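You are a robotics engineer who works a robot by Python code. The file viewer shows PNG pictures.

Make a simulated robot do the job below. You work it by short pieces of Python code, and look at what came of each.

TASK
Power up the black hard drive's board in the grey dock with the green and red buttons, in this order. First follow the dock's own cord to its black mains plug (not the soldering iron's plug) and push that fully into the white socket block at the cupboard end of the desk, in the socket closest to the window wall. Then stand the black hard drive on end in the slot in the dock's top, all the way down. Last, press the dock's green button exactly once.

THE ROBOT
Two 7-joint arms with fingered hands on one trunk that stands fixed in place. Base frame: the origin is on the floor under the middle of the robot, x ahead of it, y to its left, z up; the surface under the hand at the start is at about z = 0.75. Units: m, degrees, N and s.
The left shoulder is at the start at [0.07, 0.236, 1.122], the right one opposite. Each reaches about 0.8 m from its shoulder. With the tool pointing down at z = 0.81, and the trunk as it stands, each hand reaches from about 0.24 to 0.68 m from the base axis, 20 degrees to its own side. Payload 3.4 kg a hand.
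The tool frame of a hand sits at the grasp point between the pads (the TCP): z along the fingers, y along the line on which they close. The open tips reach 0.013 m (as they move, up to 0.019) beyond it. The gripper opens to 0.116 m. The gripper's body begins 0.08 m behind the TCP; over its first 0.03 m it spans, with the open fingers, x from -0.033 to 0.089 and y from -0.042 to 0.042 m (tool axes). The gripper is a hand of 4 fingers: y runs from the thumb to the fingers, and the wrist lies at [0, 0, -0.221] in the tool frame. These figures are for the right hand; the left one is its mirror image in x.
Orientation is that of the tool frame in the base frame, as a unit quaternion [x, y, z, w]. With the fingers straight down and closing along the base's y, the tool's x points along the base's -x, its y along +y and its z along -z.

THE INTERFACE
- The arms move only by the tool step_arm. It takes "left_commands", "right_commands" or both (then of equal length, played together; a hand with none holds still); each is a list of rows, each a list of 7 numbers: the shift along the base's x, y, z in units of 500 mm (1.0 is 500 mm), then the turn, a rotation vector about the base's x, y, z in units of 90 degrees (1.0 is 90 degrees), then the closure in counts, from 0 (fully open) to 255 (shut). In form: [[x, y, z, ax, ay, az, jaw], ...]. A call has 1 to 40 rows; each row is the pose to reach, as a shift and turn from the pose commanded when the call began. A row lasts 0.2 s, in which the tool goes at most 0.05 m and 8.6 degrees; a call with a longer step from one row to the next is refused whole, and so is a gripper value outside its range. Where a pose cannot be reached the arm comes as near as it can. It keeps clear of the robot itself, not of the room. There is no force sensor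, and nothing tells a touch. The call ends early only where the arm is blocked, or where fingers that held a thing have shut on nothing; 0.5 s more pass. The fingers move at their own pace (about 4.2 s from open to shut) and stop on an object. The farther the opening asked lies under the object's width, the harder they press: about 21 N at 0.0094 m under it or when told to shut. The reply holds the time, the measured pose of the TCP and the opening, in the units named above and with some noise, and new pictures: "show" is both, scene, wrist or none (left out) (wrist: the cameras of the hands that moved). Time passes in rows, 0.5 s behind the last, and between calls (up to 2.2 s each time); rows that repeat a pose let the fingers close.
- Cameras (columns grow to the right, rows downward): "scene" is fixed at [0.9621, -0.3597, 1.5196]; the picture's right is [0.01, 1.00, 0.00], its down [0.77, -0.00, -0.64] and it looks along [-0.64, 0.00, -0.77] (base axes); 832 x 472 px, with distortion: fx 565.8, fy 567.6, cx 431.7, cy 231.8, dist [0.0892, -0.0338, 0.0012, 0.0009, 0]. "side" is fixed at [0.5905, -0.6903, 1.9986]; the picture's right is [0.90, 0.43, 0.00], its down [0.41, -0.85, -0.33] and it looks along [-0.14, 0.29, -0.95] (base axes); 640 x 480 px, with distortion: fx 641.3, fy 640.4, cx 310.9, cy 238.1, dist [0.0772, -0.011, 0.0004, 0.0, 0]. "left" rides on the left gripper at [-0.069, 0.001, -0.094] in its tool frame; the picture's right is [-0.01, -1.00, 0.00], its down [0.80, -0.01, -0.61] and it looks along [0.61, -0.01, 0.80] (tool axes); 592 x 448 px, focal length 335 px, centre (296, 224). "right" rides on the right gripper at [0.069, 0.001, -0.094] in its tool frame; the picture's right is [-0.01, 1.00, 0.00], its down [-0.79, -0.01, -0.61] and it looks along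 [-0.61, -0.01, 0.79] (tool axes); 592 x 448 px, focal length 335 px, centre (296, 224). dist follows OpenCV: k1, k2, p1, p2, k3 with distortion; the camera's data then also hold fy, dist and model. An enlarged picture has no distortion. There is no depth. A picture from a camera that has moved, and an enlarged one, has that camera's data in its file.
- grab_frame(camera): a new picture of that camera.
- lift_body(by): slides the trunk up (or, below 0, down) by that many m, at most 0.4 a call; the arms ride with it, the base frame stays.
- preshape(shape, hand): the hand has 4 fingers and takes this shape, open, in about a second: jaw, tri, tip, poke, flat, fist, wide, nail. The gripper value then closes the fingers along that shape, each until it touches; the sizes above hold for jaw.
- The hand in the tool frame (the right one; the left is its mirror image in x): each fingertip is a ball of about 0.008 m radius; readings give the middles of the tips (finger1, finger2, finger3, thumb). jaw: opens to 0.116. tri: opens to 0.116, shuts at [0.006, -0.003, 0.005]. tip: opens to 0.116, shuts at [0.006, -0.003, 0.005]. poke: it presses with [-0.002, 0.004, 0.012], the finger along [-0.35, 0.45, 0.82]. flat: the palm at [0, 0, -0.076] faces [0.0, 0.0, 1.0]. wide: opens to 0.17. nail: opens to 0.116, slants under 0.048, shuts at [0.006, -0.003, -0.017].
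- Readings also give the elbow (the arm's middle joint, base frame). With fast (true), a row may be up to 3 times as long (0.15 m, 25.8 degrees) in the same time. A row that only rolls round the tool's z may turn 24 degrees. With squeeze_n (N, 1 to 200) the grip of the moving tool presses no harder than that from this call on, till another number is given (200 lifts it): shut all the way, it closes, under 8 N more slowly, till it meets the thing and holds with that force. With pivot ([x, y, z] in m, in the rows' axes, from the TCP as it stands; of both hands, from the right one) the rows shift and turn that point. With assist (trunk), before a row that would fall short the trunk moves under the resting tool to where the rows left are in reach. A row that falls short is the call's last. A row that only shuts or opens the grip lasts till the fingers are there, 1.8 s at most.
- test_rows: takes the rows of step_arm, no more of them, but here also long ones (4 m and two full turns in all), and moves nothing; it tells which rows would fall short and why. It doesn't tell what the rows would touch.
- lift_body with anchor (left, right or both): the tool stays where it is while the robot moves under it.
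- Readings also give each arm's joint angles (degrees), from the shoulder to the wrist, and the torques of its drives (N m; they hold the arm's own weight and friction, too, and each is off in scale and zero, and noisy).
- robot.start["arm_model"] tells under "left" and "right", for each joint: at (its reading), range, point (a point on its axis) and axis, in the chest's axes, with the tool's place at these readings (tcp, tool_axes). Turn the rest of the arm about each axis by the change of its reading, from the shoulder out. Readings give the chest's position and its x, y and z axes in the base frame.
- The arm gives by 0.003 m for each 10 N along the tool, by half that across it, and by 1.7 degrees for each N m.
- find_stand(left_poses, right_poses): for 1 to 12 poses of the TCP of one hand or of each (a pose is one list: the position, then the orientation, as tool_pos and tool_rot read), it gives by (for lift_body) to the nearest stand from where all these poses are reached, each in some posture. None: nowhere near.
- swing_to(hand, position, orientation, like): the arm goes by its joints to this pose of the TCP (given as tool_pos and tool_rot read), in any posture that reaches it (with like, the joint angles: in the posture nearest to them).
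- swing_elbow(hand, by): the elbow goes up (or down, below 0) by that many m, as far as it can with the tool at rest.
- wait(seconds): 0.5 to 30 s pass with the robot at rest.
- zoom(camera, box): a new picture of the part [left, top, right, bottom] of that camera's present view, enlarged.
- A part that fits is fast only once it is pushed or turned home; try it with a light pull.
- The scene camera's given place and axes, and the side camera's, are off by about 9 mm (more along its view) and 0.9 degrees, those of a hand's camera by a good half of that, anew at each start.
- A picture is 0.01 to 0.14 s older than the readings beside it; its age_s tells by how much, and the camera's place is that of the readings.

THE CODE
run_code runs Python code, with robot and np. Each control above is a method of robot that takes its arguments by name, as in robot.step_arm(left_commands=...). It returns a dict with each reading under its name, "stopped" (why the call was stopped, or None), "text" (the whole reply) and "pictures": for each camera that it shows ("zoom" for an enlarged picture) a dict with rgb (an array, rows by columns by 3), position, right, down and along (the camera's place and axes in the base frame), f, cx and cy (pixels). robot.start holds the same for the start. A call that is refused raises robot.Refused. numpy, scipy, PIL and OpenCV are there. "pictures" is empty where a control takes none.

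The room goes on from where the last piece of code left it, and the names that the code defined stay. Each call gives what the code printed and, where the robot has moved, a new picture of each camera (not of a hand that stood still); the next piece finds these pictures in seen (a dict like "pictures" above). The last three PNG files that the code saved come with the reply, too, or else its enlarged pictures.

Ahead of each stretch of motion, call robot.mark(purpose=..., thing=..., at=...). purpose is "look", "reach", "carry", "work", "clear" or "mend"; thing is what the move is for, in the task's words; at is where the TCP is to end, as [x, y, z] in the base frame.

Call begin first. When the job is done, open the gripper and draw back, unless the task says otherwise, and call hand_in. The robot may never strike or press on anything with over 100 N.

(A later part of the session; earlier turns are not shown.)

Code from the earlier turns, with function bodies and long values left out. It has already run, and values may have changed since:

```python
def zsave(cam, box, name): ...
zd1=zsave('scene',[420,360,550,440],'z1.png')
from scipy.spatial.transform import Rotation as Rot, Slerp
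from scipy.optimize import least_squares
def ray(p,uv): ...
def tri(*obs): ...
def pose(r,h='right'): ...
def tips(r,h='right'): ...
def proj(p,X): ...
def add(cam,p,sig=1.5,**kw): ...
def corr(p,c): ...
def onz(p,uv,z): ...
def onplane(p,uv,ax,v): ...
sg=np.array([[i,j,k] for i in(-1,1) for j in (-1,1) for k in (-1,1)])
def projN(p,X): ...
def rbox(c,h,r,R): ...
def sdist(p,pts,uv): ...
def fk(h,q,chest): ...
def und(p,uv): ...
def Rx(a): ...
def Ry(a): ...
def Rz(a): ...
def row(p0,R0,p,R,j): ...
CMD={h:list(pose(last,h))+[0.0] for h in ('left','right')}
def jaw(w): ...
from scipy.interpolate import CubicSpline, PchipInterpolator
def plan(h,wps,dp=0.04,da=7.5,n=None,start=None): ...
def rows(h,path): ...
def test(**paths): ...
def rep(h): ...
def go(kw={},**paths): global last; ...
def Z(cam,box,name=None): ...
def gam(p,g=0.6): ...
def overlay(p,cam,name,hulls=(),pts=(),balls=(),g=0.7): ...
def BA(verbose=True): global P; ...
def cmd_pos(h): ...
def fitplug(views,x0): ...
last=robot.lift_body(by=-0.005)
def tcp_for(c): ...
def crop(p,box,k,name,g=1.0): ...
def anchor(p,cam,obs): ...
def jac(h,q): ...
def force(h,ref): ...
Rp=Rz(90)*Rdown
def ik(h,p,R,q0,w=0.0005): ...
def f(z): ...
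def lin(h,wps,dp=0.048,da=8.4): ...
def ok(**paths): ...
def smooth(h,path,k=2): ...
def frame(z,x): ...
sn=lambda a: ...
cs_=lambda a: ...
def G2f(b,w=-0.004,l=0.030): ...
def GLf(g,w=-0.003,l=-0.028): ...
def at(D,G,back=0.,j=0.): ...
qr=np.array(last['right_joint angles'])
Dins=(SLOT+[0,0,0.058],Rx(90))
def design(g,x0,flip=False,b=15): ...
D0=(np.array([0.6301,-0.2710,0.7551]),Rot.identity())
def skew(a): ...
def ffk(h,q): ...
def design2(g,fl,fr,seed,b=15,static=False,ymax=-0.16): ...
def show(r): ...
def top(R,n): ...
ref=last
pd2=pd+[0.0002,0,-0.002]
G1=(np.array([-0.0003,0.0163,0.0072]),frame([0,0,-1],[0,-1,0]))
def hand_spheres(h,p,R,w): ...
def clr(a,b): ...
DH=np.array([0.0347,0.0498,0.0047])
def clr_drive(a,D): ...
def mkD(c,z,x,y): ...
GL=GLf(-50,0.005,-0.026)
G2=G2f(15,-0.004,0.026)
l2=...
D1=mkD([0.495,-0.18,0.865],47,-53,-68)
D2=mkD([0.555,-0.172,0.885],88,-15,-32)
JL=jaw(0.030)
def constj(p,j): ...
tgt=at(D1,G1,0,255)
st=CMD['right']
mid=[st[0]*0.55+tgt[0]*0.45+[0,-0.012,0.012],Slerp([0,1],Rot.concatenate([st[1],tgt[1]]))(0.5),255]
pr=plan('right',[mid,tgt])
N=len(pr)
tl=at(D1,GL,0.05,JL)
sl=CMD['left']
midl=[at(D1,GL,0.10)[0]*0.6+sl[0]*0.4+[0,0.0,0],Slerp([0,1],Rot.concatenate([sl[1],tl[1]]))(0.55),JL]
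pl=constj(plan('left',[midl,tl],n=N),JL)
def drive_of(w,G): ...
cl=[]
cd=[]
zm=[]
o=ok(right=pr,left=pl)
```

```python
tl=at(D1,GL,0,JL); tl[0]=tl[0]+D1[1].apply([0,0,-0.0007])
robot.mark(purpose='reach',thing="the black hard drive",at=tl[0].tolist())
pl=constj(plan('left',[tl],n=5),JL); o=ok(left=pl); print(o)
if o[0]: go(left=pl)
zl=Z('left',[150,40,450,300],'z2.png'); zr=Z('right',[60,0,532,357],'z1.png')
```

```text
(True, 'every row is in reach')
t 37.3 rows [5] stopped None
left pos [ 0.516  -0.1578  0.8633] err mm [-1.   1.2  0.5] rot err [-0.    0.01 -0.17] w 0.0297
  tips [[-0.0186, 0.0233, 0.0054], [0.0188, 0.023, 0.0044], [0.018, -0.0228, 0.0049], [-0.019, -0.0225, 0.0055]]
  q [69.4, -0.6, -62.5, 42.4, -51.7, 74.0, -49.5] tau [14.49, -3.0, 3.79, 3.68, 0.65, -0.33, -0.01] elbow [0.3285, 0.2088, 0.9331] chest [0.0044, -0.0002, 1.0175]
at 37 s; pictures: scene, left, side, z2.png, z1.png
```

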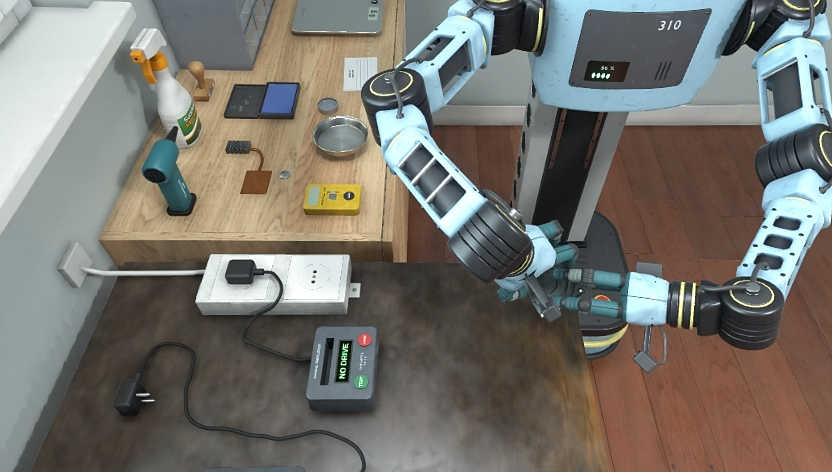

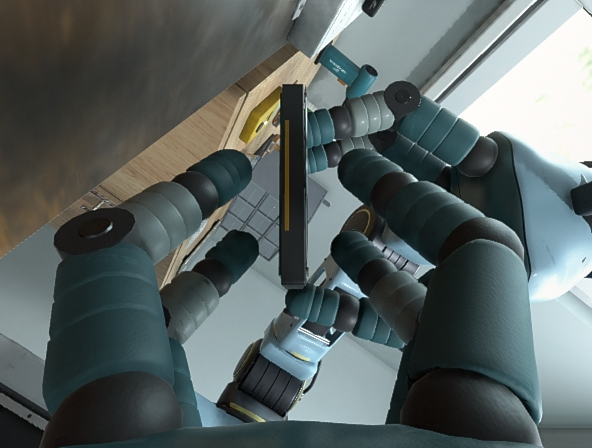

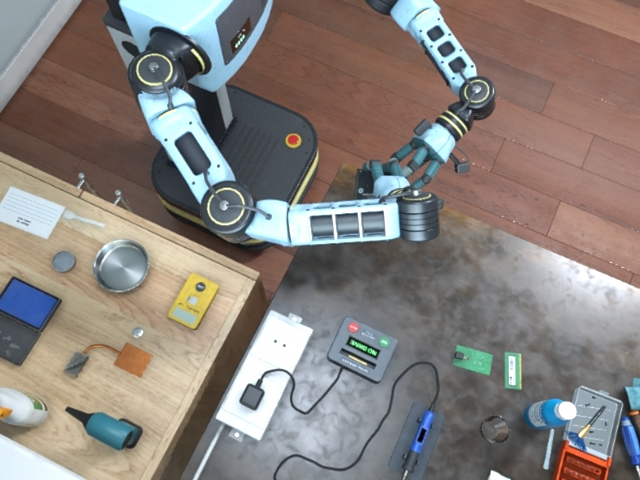

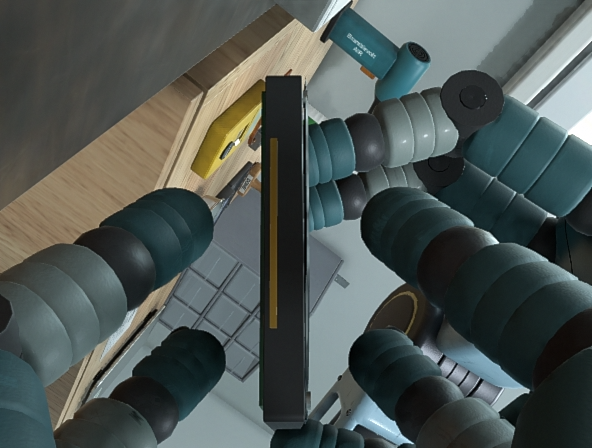

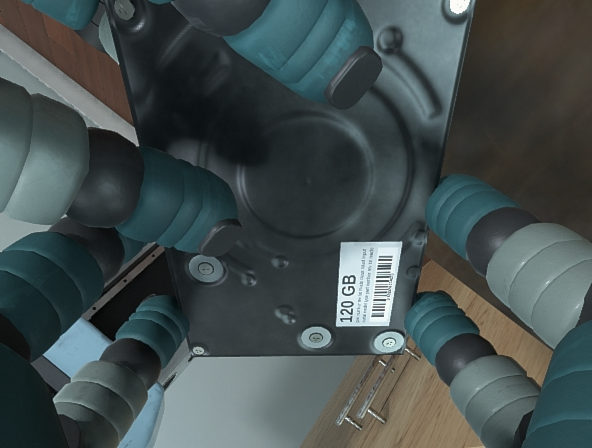

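```python
robot.mark(purpose='reach',thing="the black hard drive",at=CMD['left'][0].tolist())
go(dict(squeeze_n=18),left=[[CMD['left'][0],CMD['left'][1],255]]); rep('right')
zl=Z('left',[150,40,450,300],'z2.png'); zr=Z('right',[60,0,532,357],'z1.png')
```

```text
t 38.9 rows [1] stopped None
left pos [ 0.516  -0.1581  0.8636] err mm [-1.   0.9  0.8] rot err [ 0.04 -0.02 -0.02] w 0.0042
  tips [[-0.0192, 0.0108, 0.0035], [0.0196, 0.0106, 0.0041], [0.0197, -0.0089, 0.0032], [-0.0194, -0.0078, 0.0042]]
  q [69.4, -0.6, -62.5, 42.5, -51.7, 73.9, -49.5] tau [13.61, -1.91, 3.21, 3.58, 0.37, -0.21, -0.04] elbow [0.3285, 0.2088, 0.9331] chest [0.0044, -0.0001, 1.0175]
right pos [ 0.4838 -0.1906  0.8745] err mm [-0.6  0.3  0.2] rot err [0.08 0.51 0.09] w 0.0633
  tips [[0.0194, 0.0403, 0.0051], [-0.0187, 0.0401, 0.004], [-0.0186, -0.0412, 0.0047], [0.0197, -0.04, 0.0034]]
  q [85.4, 39.6, -75.2, 67.2, -61.0, 110.2, -78.8] tau [10.57, 0.09, 4.47, 1.2, 0.57, 0.12, 0.03] elbow [0.2965, -0.3891, 1.0059] chest [0.0044, -0.0001, 1.0175]
at 39 s; pictures: scene, left, side, z2.png, z1.png
```

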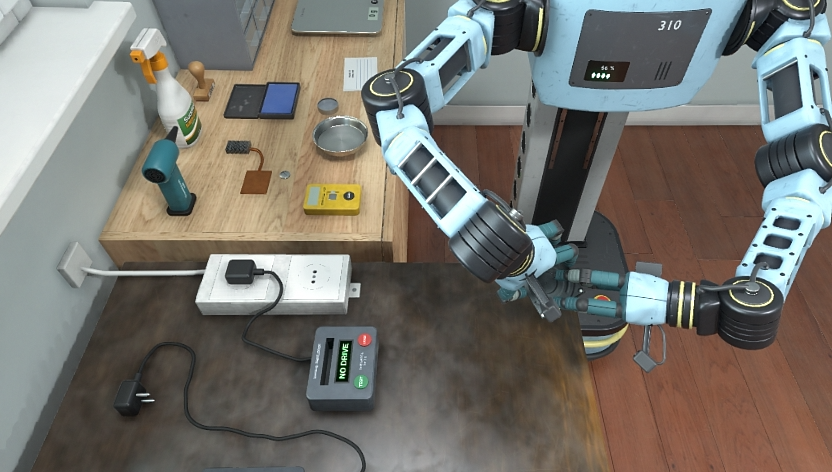

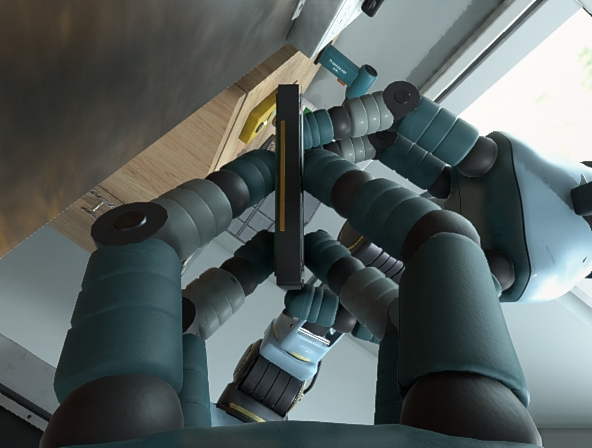

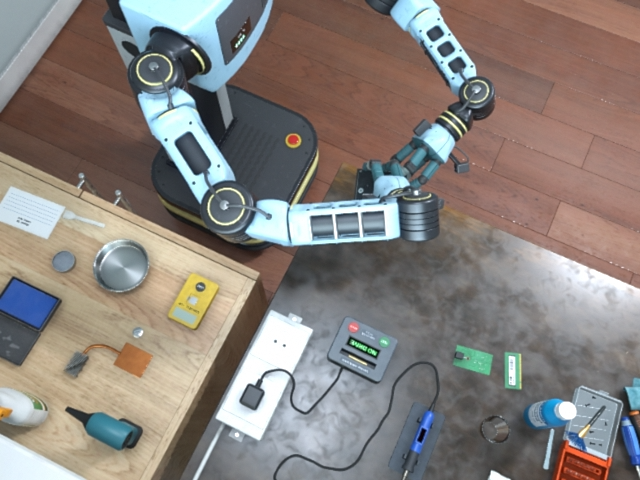

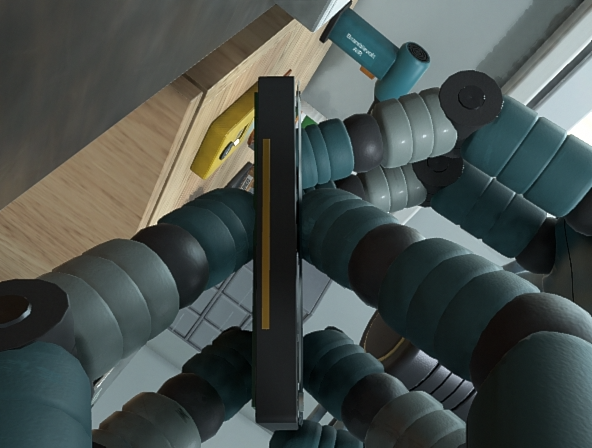

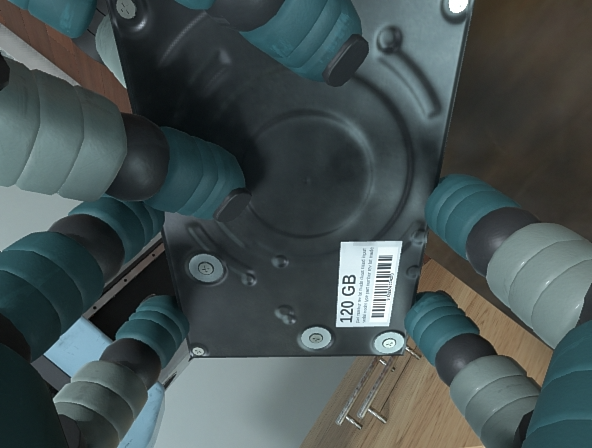

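```python
robot.mark(purpose='clear',thing="the black hard drive",at=CMD['right'][0].tolist())
JO=jaw(0.080)
go(right=[[CMD['right'][0],CMD['right'][1],JO]]); rep('left')
zl=Z('left',[150,40,450,300],'z2.png'); zr=Z('right',[60,0,532,357],'z1.png')
```

```text
t 40.0 rows [1] stopped None
right pos [ 0.4841 -0.1905  0.8748] err mm [-0.3  0.4  0.5] rot err [0.1  0.41 0.06] w 0.0793
  tips [[0.0191, 0.0476, 0.0037], [-0.0196, 0.0479, 0.0036], [-0.0184, -0.0476, 0.005], [0.0194, -0.0488, 0.0037]]
  q [85.4, 39.7, -75.2, 67.3, -61.1, 110.1, -78.8] tau [9.41, 0.54, 4.17, 1.12, 0.4, 0.12, 0.0] elbow [0.2965, -0.3891, 1.0059] chest [0.0044, -0.0001, 1.0175]
left pos [ 0.5165 -0.1575  0.8613] err mm [-0.5  1.5 -1.5] rot err [ 0.03  0.08 -0.08] w 0.004
  tips [[-0.0187, 0.011, 0.0051], [0.0196, 0.0106, 0.0041], [0.0197, -0.0089, 0.0032], [-0.0194, -0.0078, 0.0042]]
  q [69.3, -0.6, -62.5, 42.5, -51.8, 73.9, -49.5] tau [15.57, -3.15, 4.3, 3.9, 0.93, -0.29, -0.01] elbow [0.3285, 0.2088, 0.9331] chest [0.0044, -0.0001, 1.0175]
at 40 s; pictures: scene, right, side, z2.png, z1.png
```

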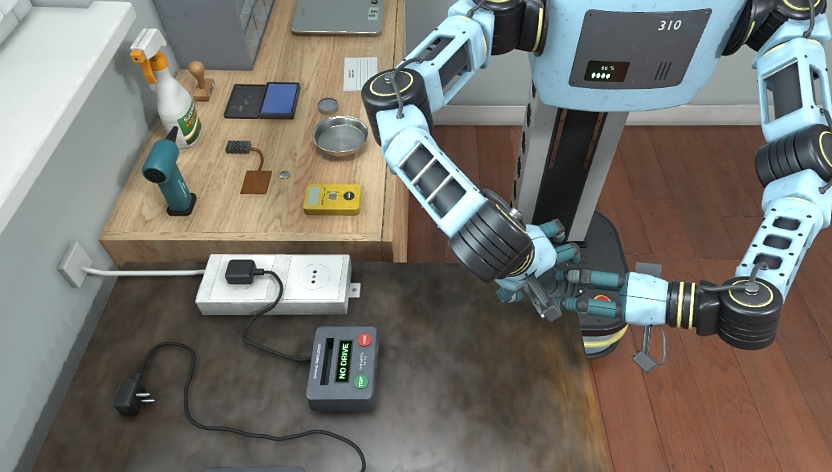

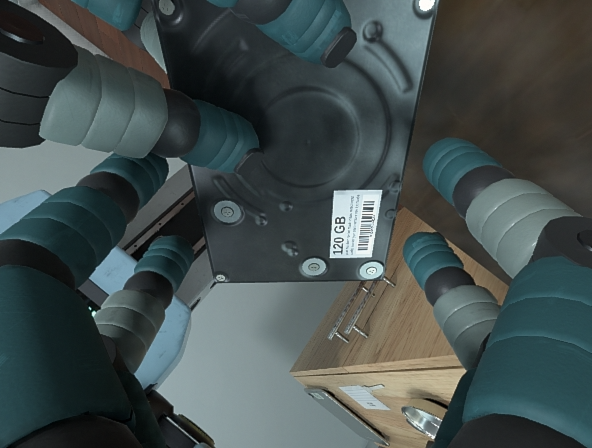

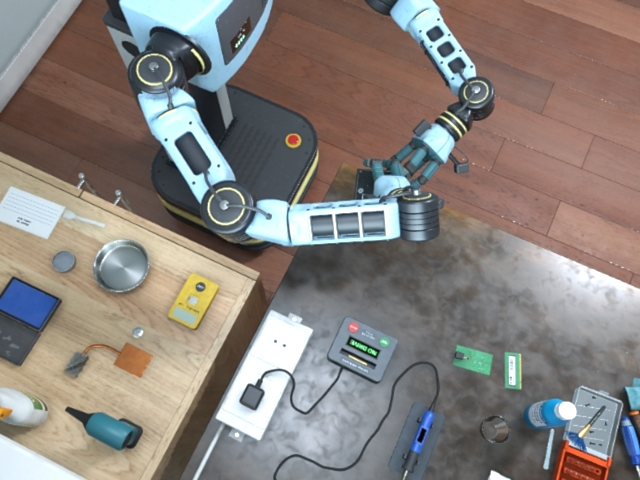

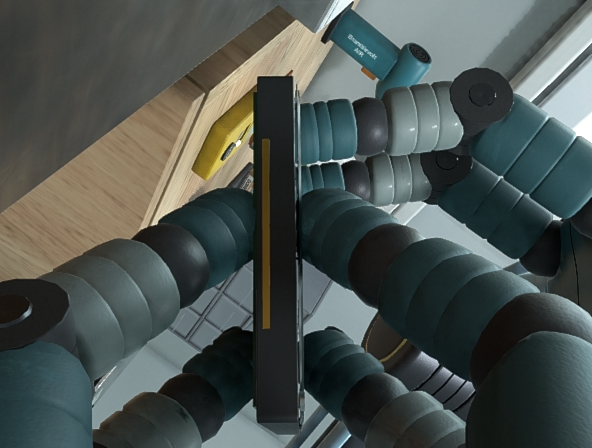

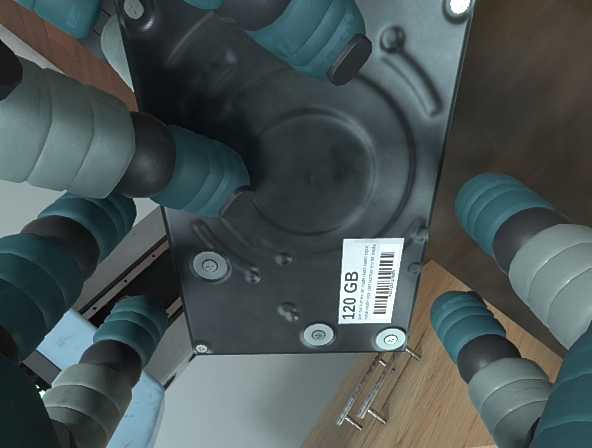

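```python
BA(False)
zt=np.mean([P[n][2] for n in 'ACDEFG']); d1=corr(zd1,'scene')
Cn=np.array([onz(d1,u,zt) for u in [(181,94),(592,94),(619,376),(184,375)]])
Dc=Cn.mean(0)-[0,0,0.0046]; DM={n:P[n]-Dc for n in 'ABCDEFG'}
def pnp(obs,D):
    def f(x):
        R=Rot.from_rotvec(x[3:])*D[1]
        return np.concatenate([proj(c,x[:3]+R.apply(DM[n] if isinstance(n,str) else n))-uv for c,n,uv in obs])
    s=least_squares(f,np.r_[D[0],0,0,0],x_scale=0.001); print('pnp',1000*D[1].inv().apply(s.x[:3]-D[0]),np.degrees(D[1].inv().apply(s.x[3:])),np.abs(s.fun).max())
    return (s.x[:3],Rot.from_rotvec(s.x[3:])*D[1])
cr=corr(zr,'right')
D1m=pnp([(cr,n,u) for n,u in dict(A=(458.5,4),F=(134,7),D=(210.5,266),E=(202.5,349),C=(318.5,335),B=(390.5,339.5)).items()],D1)
GLm=(D1m[1].inv().apply(CMD['left'][0]-D1m[0]),D1m[1].inv()*CMD['left'][1])
G1m=(D1m[1].inv().apply(CMD['right'][0]-D1m[0]),D1m[1].inv()*CMD['right'][1])
G2=G2f(15,-0.005,0.026); pre=G2[0]-G2[1].apply([0,0,0.046]); print(G1m[0],pre)
JR=jaw(0.030)
def regrip(N):
    v=np.minimum(1,np.minimum(np.arange(N)+0.75,N-np.arange(N)-0.25)/2.5); U=np.clip(np.cumsum(v)/v.sum(),0,1)
    fp=PchipInterpolator([0,0.15,0.4,0.7,1],np.array([G1m[0],G1m[0]+[-0.001,0.012,0.024],[-0.010,0.058,0.040],[-0.016,0.080,0.022],pre]))
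    sG=Slerp([0,1],Rot.concatenate([G1m[1],G2[1]])); sD=Slerp([0,1],Rot.concatenate([D1m[1],D2[1]]))
    pr=[];pl=[];Ds=[]
    for u in U:
        a=float(np.clip((u-0.08)/0.92,0,1)); D=(D1m[0]+(D2[0]-D1m[0])*a,sD(a)); Ds.append(D)
        pr.append(at(D,(fp(u),sG(a)),0,JO if u<0.25 else JR)); pl.append(at(D,GLm,0,255))
    return pr,pl,Ds
for N in range(14,30):
    pr,pl,Ds=regrip(N); RR=Rot.concatenate([CMD['right'][1]]+[w[1] for w in pr])
    if np.degrees((RR[1:]*RR[:-1].inv()).magnitude()).max()<8.3: break
w=0.08;cl=[];cd=[];zm=[]
for a,b,D in zip(pr,pl,Ds):
    if a[2]==JR: w=max(0.03,w-0.005)
    A=hand_spheres('right',*a[:2],w);B=hand_spheres('left',*b[:2],0.005); cl.append(round(1000*clr(A,B))); cd.append(round(1000*clr_drive(A,D))); zm.append(min((A[:,2]-A[:,3]).min(),(B[:,2]-B[:,3]).min()))
print(N,cl,cd,min(zm)); o=ok(right=pr,left=pl); print(o)
o2=ok(right=pr+[at(D2,G2,0,JR)],left=pl+[pl[-1]]); print(o2)
if o[0] and o2[0] and min(cl)>5 and min(cd)>3 and min(zm)>0.765:
    robot.mark(purpose='reach',thing="the black hard drive",at=at(D2,G2)[0].tolist())
    go(right=pr,left=pl)
    zr=Z('right',[130,30,462,281],'z1.png'); zsn=Z('scene',[500,240,660,360],'z2.png')
```

```text
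cost 22.3 123 {'scene': array([ 0.0074, -0.0005, -0.0036,  0.0056,  0.0097, -0.0098]), 'side': array([-0.0022, -0.0064, -0.0051, -0.0006,  0.0015,  0.0007]), 'right': array([-0.0003, -0.0018,  0.003 ,  0.0005, -0.0057,  0.0091])}
[]
pnp [ 0.6506 -1.706  -3.2321] [ 1.3662 -0.9119 -0.4401] 1.040162737140804
[-0.0009  0.0182  0.01  ] [-0.0182  0.0753 -0.    ]
16 [12, 13, 15, 20, 28, 38, 47, 54, 60, 64, 67, 70, 72, 73, 71, 71] [5, 10, 15, 14, 17, 17, 14, 12, 13, 15, 16, 15, 14, 14, 15, 16] 0.7624702021477636
(True, 'every row is in reach')
(True, 'every row is in reach')
at 40 s; pictures: scene, side
```

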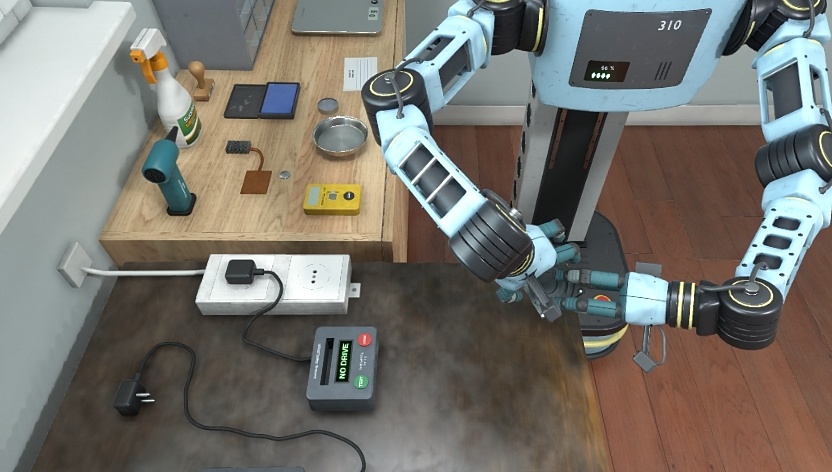

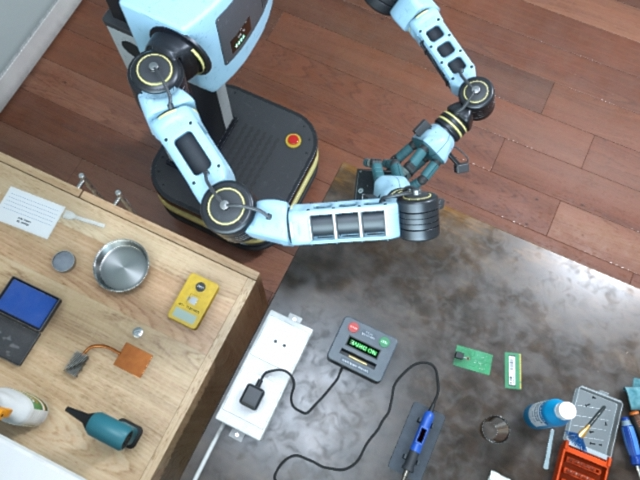

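```python
D2=mkD([0.555,-0.172,0.897],88,-15,-32)
pr,pl,Ds=regrip(N)
w=0.08;cl=[];cd=[];zm=[]
for a,b,D in zip(pr,pl,Ds):
    if a[2]==JR: w=max(0.03,w-0.005)
    A=hand_spheres('right',*a[:2],w);B=hand_spheres('left',*b[:2],0.005); cl.append(round(1000*clr(A,B))); cd.append(round(1000*clr_drive(A,D))); zm.append(min((A[:,2]-A[:,3]).min(),(B[:,2]-B[:,3]).min()))
print(min(cl),min(cd),min(zm),B[np.argmin(B[:,2]-B[:,3])]); o=ok(right=pr,left=pl); print(o)
if o[0] and min(cl)>5 and min(cd)>3 and min(zm)>0.765:
    robot.mark(purpose='reach',thing="the black hard drive",at=at(D2,G2)[0].tolist())
    go(right=pr,left=pl)
    zr=Z('right',[130,30,462,281],'z1.png'); zsn=Z('scene',[500,240,660,360],'z2.png'); zl=Z('left',[150,40,450,300],'z3.png')
```

```text
12 5 0.7744702021477636 [ 0.5928 -0.0588  0.7925  0.018 ]
(True, 'every row is in reach')
t 43.8 rows [16, 16] stopped None
right pos [ 0.5391 -0.2276  0.9508] err mm [ 0.  -0.8  1.5] rot err [ 0.12 -0.16 -0.42] w 0.0306
  tips [[0.0186, 0.0235, 0.0055], [-0.019, 0.0231, 0.0051], [-0.0192, -0.0227, 0.0047], [0.0181, -0.0227, 0.0045]]
  q [94.5, 66.1, -81.4, 88.6, -50.2, 71.5, 16.4] tau [7.58, -0.25, 4.8, 0.78, 0.37, -0.28, 0.02] elbow [0.2054, -0.4748, 1.0296] chest [0.0034, -0.0012, 1.0154]
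left pos [ 0.5653 -0.1498  0.8796] err mm [ 1.7  0.8 -0.1] rot err [-0.02  0.26  0.02] w 0.0041
  tips [[-0.0187, 0.011, 0.0051], [0.0196, 0.0106, 0.0041], [0.0197, -0.0089, 0.0032], [-0.0194, -0.0078, 0.0042]]
  q [58.1, 0.9, -53.2, 43.7, -37.2, 61.9, -23.1] tau [14.38, -4.06, 3.79, 4.48, 0.93, -0.1, -0.02] elbow [0.3126, 0.2163, 0.8857] chest [0.0034, -0.0012, 1.0154]
at 44 s; pictures: scene, right, left, side, z1.png, z2.png, z3.png
```

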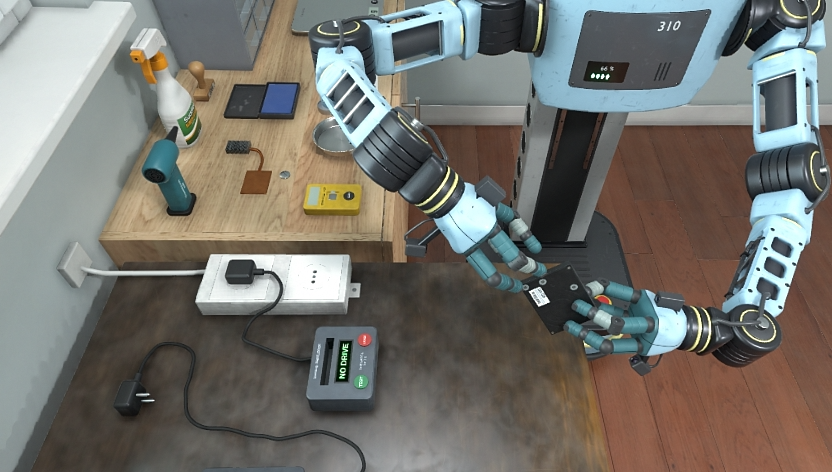

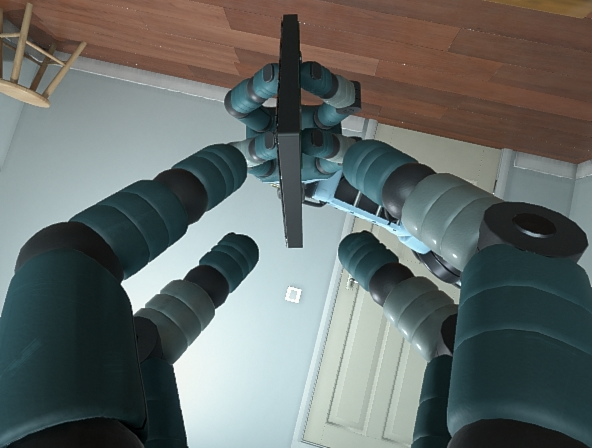

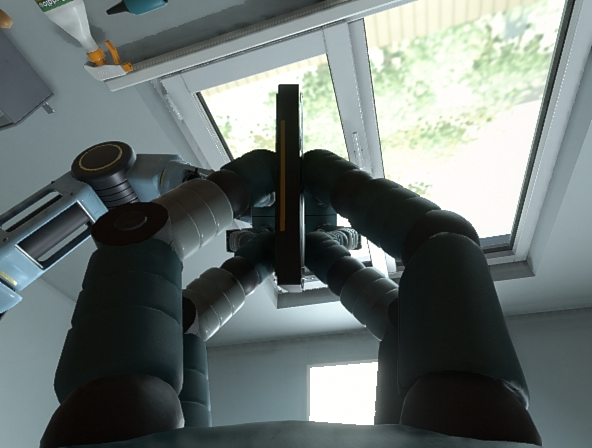

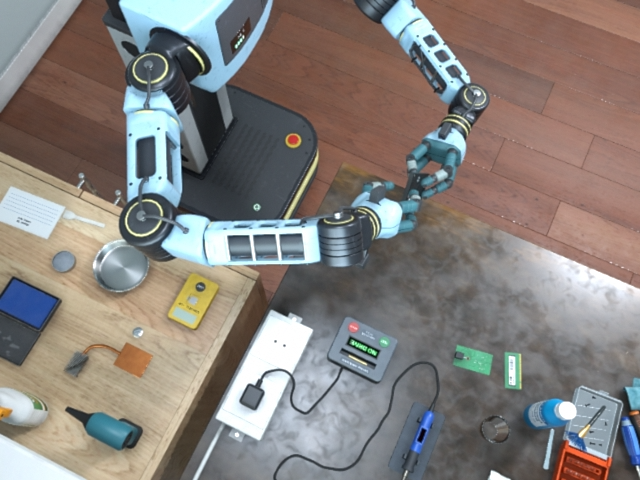

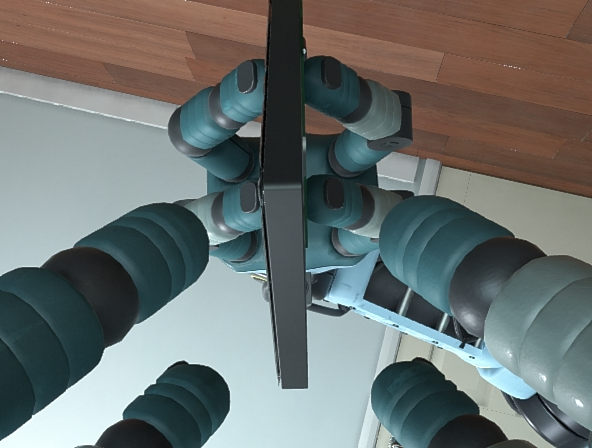

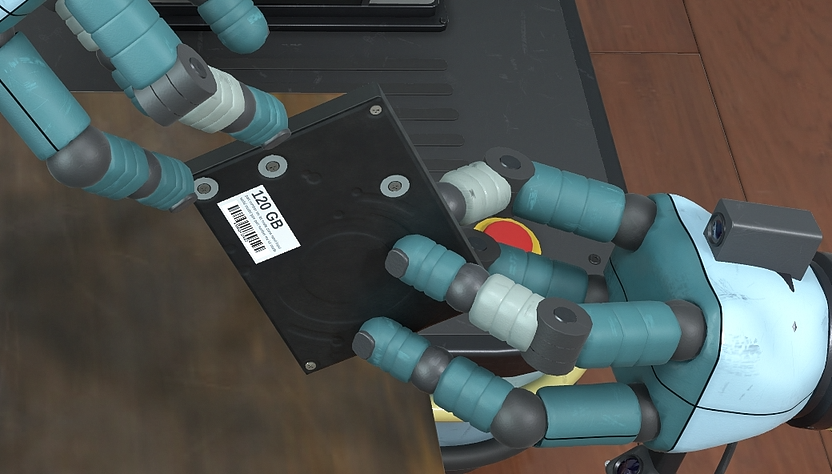

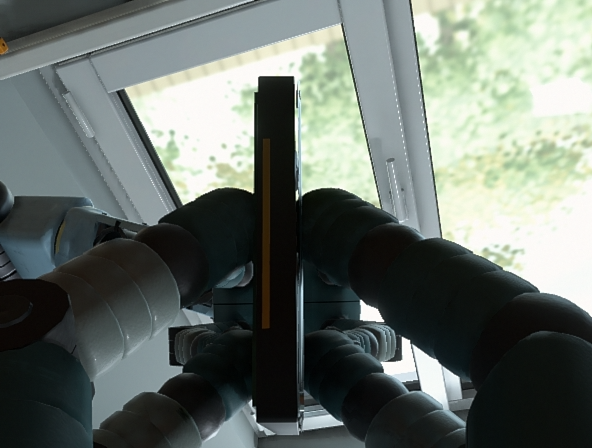

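```python
cr=corr(zr,'right'); cf=corr(seen['right'],'right'); csn=corr(zsn,'scene')
W,Lh=0.0347,0.0497
D2m=pnp([(csn,n,u) for n,u in dict(A=(311,366),B=(204.5,188),C=(272.5,166.5),D=(395,185.5),E=(376,110)).items()]+[(cr,[-W,Lh,0],(284,183)),(cr,[W,Lh,0],(295,388)),(cf,[-W,-Lh,0],(290,14.5))],D2)
tr=at(D2m,G2,0,JR)
robot.mark(purpose='reach',thing="the black hard drive",at=tr[0].tolist())
pr=constj(plan('right',[tr],n=5),JR); o=ok(right=pr); print(o)
if o[0] and np.linalg.norm(D2m[0]-D2[0])<0.006: go(right=pr)
zr=Z('right',[130,30,462,330],'z1.png'); zsn=Z('scene',[500,240,660,360],'z2.png')
```

```text
pnp [-1.2121  3.1062  2.4288] [-0.0606  0.6803  0.306 ] 2.1469256447438454
(True, 'every row is in reach')
t 45.3 rows [5] stopped None
right pos [ 0.5505 -0.1962  0.9235] err mm [0.4 0.1 2. ] rot err [-0.03  0.12 -0.11] w 0.0306
  tips [[0.0186, 0.0235, 0.0055], [-0.019, 0.0231, 0.0051], [-0.0192, -0.0227, 0.0047], [0.0181, -0.0227, 0.0045]]
  q [91.4, 62.5, -82.5, 89.1, -51.9, 66.3, 16.3] tau [7.13, 0.42, 4.98, 0.87, 0.32, -0.4, 0.05] elbow [0.2213, -0.464, 1.0252] chest [0.0036, -0.0011, 1.0154]
at 45 s; pictures: scene, right, side, z1.png, z2.png
```

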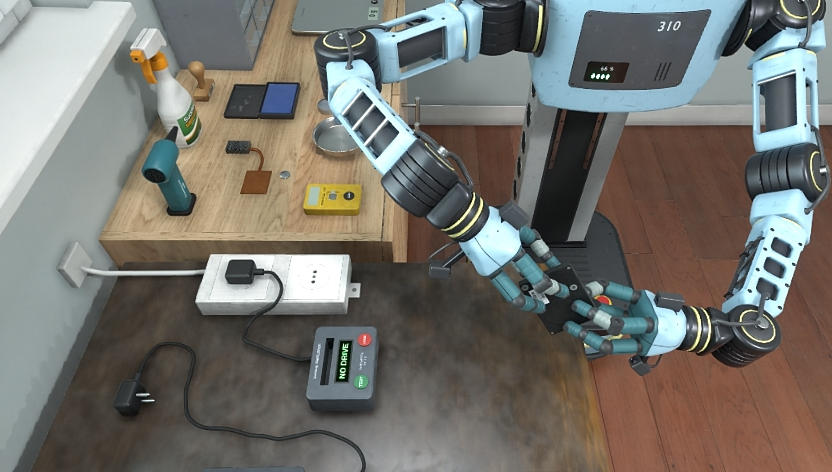

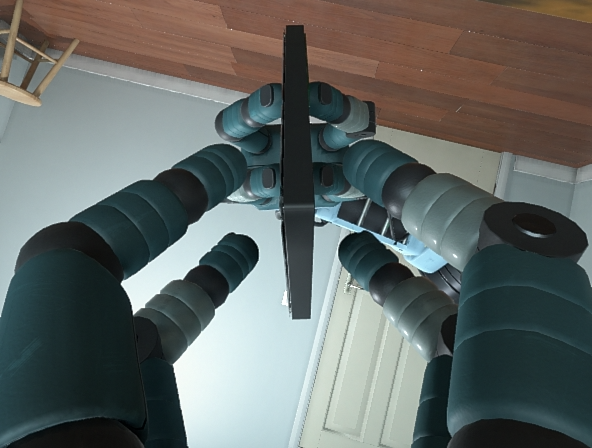

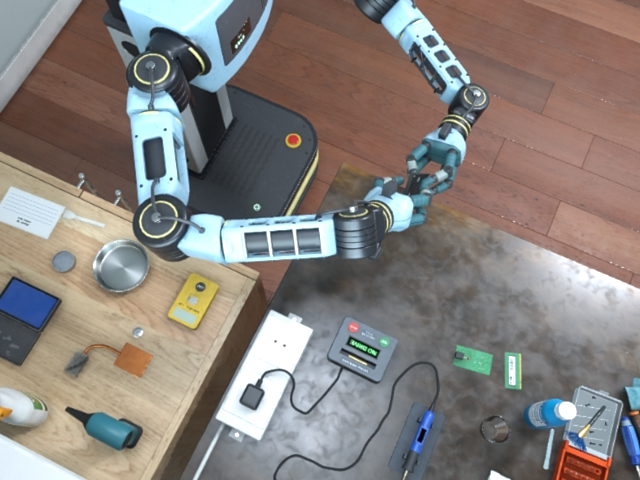

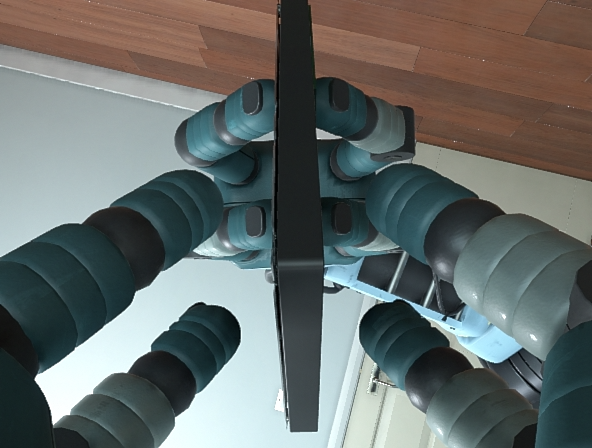

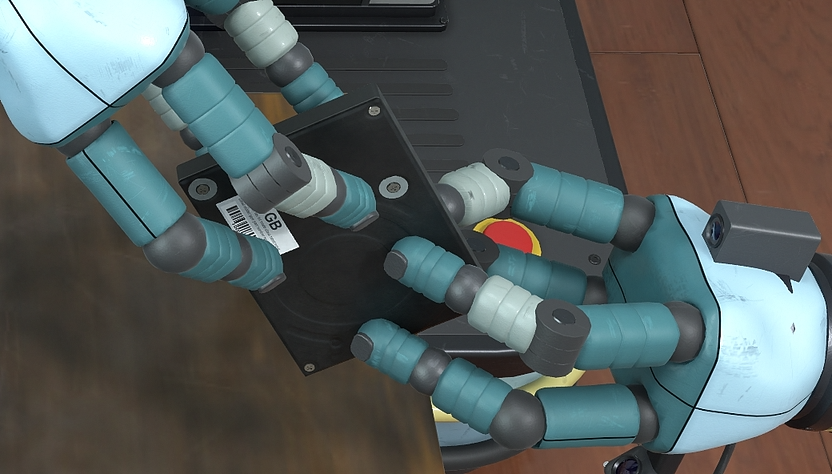

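```python
robot.mark(purpose='reach',thing="the black hard drive",at=CMD['right'][0].tolist())
go(dict(squeeze_n=20),right=[[CMD['right'][0],CMD['right'][1],255]]); rep('left')
zr=Z('right',[130,10,462,330],'z1.png')
```

```text
t 47.0 rows [1] stopped None
right pos [ 0.5504 -0.196   0.9234] err mm [0.3 0.3 1.9] rot err [ 0.08  0.07 -0.2 ] w 0.0072
  tips [[0.0194, 0.009, 0.0041], [-0.0188, 0.0102, 0.0038], [-0.0189, -0.009, 0.0047], [0.0187, -0.0094, 0.0032]]
  q [91.4, 62.5, -82.5, 89.2, -51.9, 66.2, 16.3] tau [7.49, 0.04, 5.17, 0.42, 0.31, -0.41, -0.04] elbow [0.222, -0.4649, 1.0217] chest [0.0035, -0.0011, 1.0154]
left pos [ 0.5639 -0.1504  0.879 ] err mm [ 0.3  0.2 -0.7] rot err [-0.02  0.26  0.02] w 0.0043
  tips [[-0.0191, 0.0106, 0.0043], [0.0196, 0.0106, 0.0041], [0.0197, -0.0089, 0.0032], [-0.0185, -0.0089, 0.0038]]
  q [58.1, 0.8, -53.2, 43.6, -37.2, 61.8, -23.1] tau [14.5, -3.61, 3.59, 4.57, 0.77, 0.08, -0.05] elbow [0.31, 0.2162, 0.8843] chest [0.0035, -0.0011, 1.0154]
at 47 s; pictures: scene, right, side, z1.png
```

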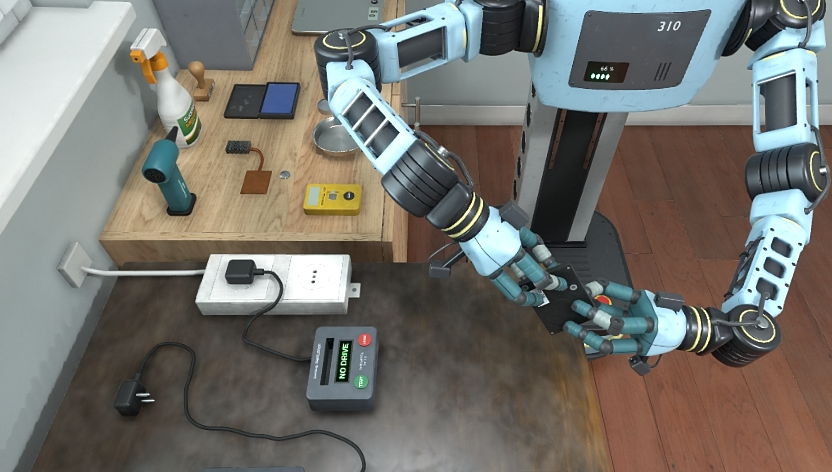

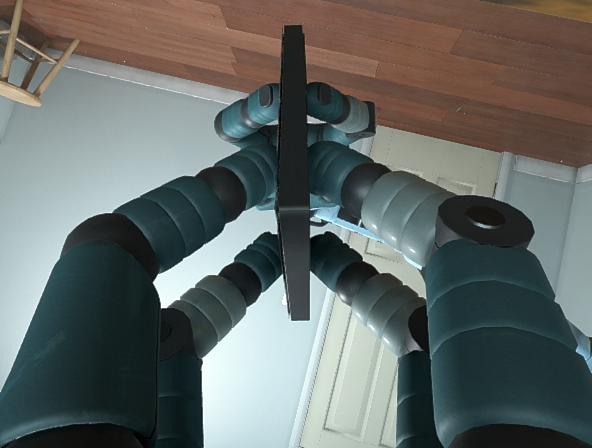

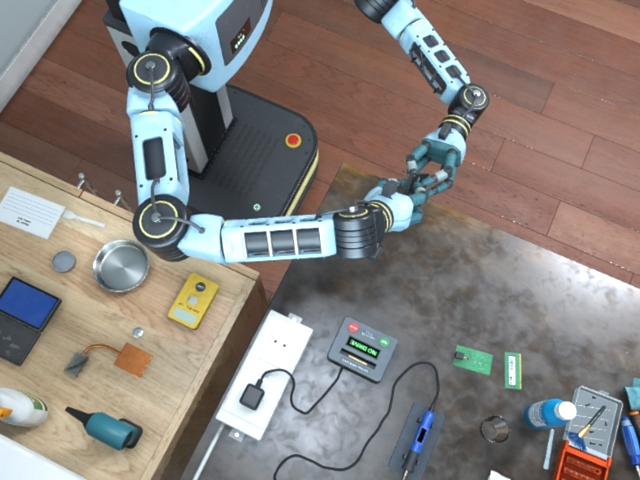

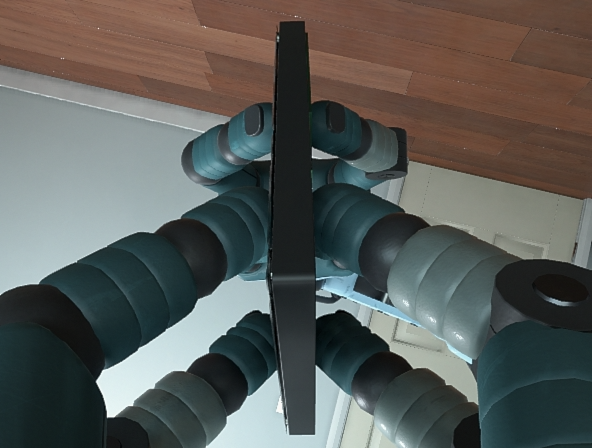

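```python
pL,RL,_=CMD['left']; back=-RL.apply([0,0,1])
pe=pL+back*0.09+[0,0,0.03]
robot.mark(purpose='clear',thing="the black hard drive",at=pe.tolist())
s0=[pL,RL,jaw(0.026)]
pl=[s0]+constj(plan('left',[(pL+back*0.04+[0,0,0.004],RL,0),(pe,RL,0)],dp=0.03,start=s0),jaw(0.06))
o=ok(left=pl); print(o)
if o[0]: go(left=pl); rep('right')
zr=Z('right',[130,10,462,330],'z1.png'); zsn=Z('scene',[500,250,640,345],'z2.png')
```

```text
(True, 'every row is in reach')
t 49.5 rows [7] stopped None
left pos [ 0.5702 -0.0608  0.8981] err mm [ 0.2  0.8 -0.2] rot err [-0.09  0.22  0.08] w 0.0596
  tips [[-0.0187, 0.0373, 0.0059], [0.0196, 0.0384, 0.0046], [0.019, -0.0375, 0.0051], [-0.0188, -0.0388, 0.0048]]
  q [56.2, 14.7, -50.8, 55.5, -35.7, 65.7, -17.7] tau [14.75, -1.36, 4.25, 4.03, 0.74, -0.06, -0.05] elbow [0.3022, 0.2847, 0.8794] chest [0.0031, -0.0017, 1.0149]
right pos [ 0.5505 -0.1962  0.9234] err mm [0.4 0.1 1.9] rot err [-0.03 -0.02 -0.17] w 0.0072
  tips [[0.0194, 0.009, 0.0041], [-0.0188, 0.0102, 0.0038], [-0.0189, -0.009, 0.0047], [0.0187, -0.0094, 0.0032]]
  q [91.4, 62.5, -82.5, 89.1, -51.9, 66.3, 16.2] tau [8.25, -0.11, 5.48, 0.88, 0.42, -0.45, 0.04] elbow [0.222, -0.4649, 1.0217] chest [0.0031, -0.0017, 1.0149]
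at 50 s; pictures: scene, left, side, z1.png, z2.png
```

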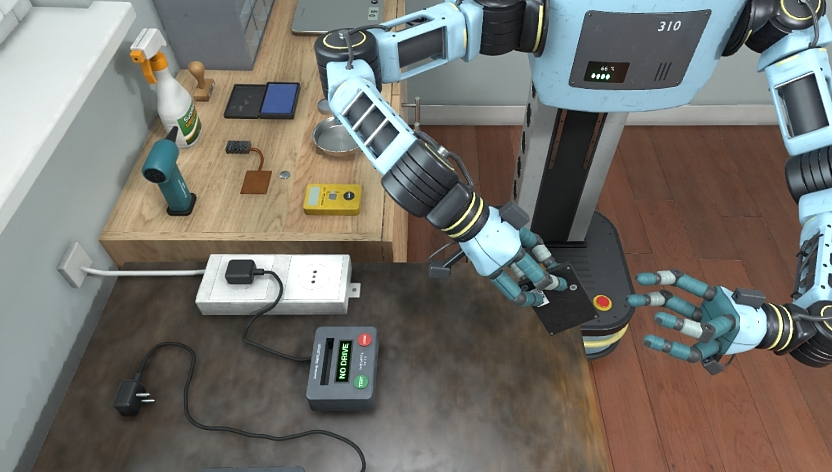

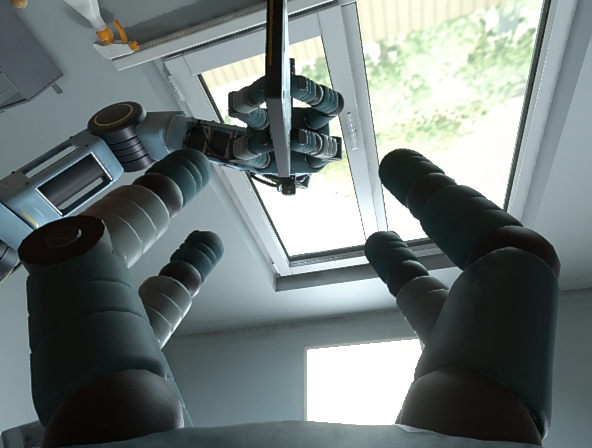

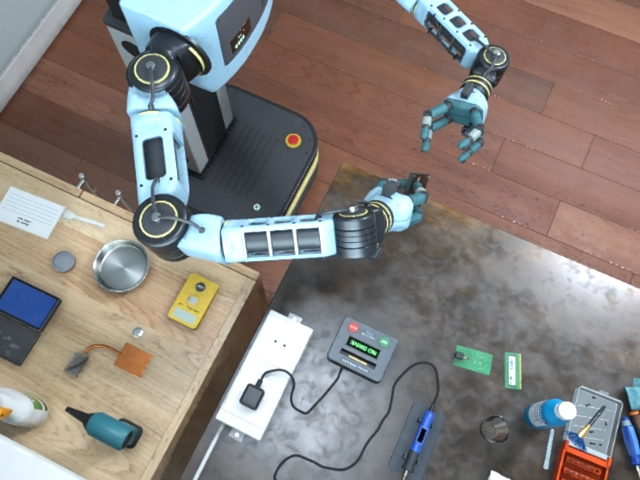

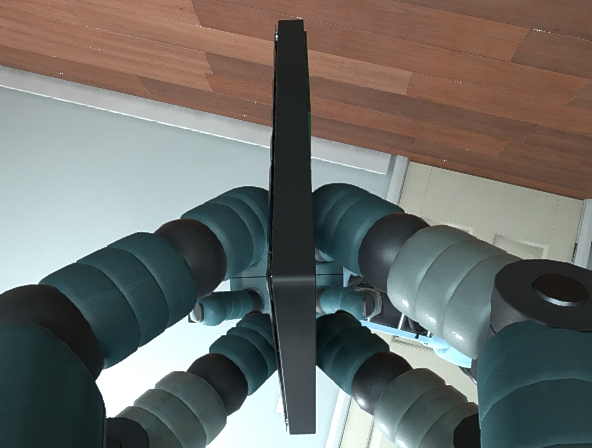

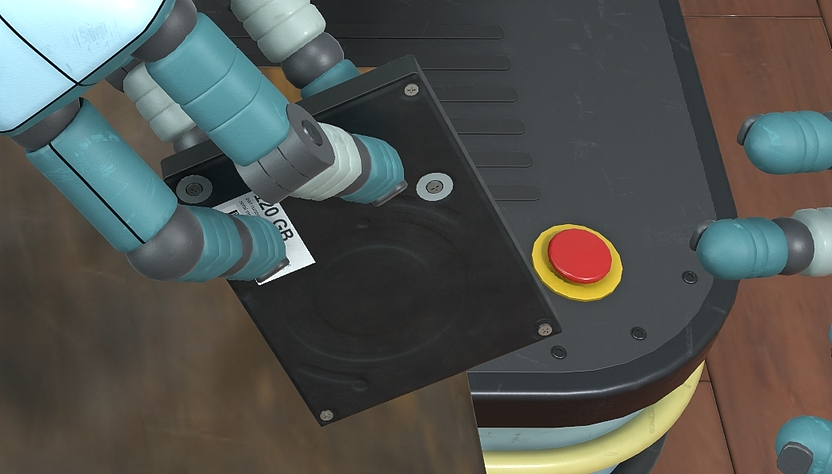

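```python
cr=corr(zr,'right'); csn=corr(zsn,'scene')
D3=pnp([(csn,n,u) for n,u in dict(A=(326.5,415.5),B=(194,189.5),D=(434.5,186.5),E=(411.5,90),F=(545,329.5)).items()]+[(cr,[-W,Lh,0],(295,277)),(cr,[W,Lh,0],(302,434)),(cr,[-W,-Lh,0],(290.5,19.5))],D2m)
pm,Rm=pose(last)
G2m=(D3[1].inv().apply(pm-D3[0]),D3[1].inv()*Rm); print(G2m[0],G2[0],(G2m[1]*G2[1].inv()).as_rotvec(degrees=True))
SLOT=np.mean([P[n] for n in('s00','s01','s10','s11')],0); print(SLOT,[P[n] for n in('s00','s01','s10','s11')])
print(cmd_pos('right')-CMD['right'][0])
Dh=(SLOT+[0,0,Lh+0.008],Rx(90))
th=at(Dh,G2m,0,255); st=CMD['right']
sl=Slerp([0,1],Rot.concatenate([st[1],th[1]]))
pr=plan('right',[(th[0]+[-0.008,0.05,0.034],sl(0.92),255),(th[0]+[0,0.004,0.016],th[1],255),th],dp=0.03)
zlow=[round(min((drive_of(w,G2m)[0]+drive_of(w,G2m)[1].apply(sg*DH))[:,2]),3) for w in pr]; print(zlow)
o=ok(right=pr); o2=ok(right=pr+[[th[0]+[0,0,-0.06],th[1],255]]); print(o,o2)
if o[0] and o2[0] and min(zlow)>0.798:
    robot.mark(purpose='carry',thing="the black hard drive",at=th[0].tolist())
    go(right=pr)
    zr=Z('right',[196,0,396,151],'z1.png'); zsn=Z('scene',[265,300,405,395],'z2.png'); zsd=Z('side',[305,310,415,392],'z3.png')
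```

```text
pnp [-1.3783 -0.0246  0.7628] [-0.1289  1.1704 -0.5229] 4.4619859830955875
[-0.0042  0.0322  0.0001] [-0.0063  0.0308 -0.    ] [ 0.0236 -1.2927  0.4491]
[ 0.5897 -0.4871  0.7925] [array([ 0.5539, -0.4927,  0.7926]), array([ 0.5538, -0.4814,  0.7926]), array([ 0.6256, -0.4927,  0.7925]), array([ 0.6256, -0.4814,  0.7924])]
[0.0002 0.0002 0.0004]
[np.float64(0.837), np.float64(0.837), np.float64(0.836), np.float64(0.835), np.float64(0.834), np.float64(0.833), np.float64(0.833), np.float64(0.833), np.float64(0.833), np.float64(0.832), np.float64(0.832), np.float64(0.832), np.float64(0.833), np.float64(0.832), np.float64(0.823), np.float64(0.81), np.float64(0.8)]
(True, 'every row is in reach') (True, 'every row is in reach')
t 53.4 rows [17] stopped None
right pos [ 0.5844 -0.4874  0.8841] err mm [-1.1 -0.3  1.6] rot err [-0.05  0.16 -0.21] w 0.0072
  tips [[0.0194, 0.009, 0.0041], [-0.0188, 0.0102, 0.0038], [-0.0189, -0.009, 0.0047], [0.0187, -0.0094, 0.0032]]
  q [102.8, 61.4, -93.9, 62.7, -88.7, 83.8, 92.6] tau [8.01, -2.23, 4.07, 0.49, -0.02, -0.33, 0.01] elbow [0.2197, -0.464, 1.0505] chest [0.0043, -0.001, 1.016]
at 53 s; pictures: scene, right, side, z1.png, z2.png, z3.png
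```

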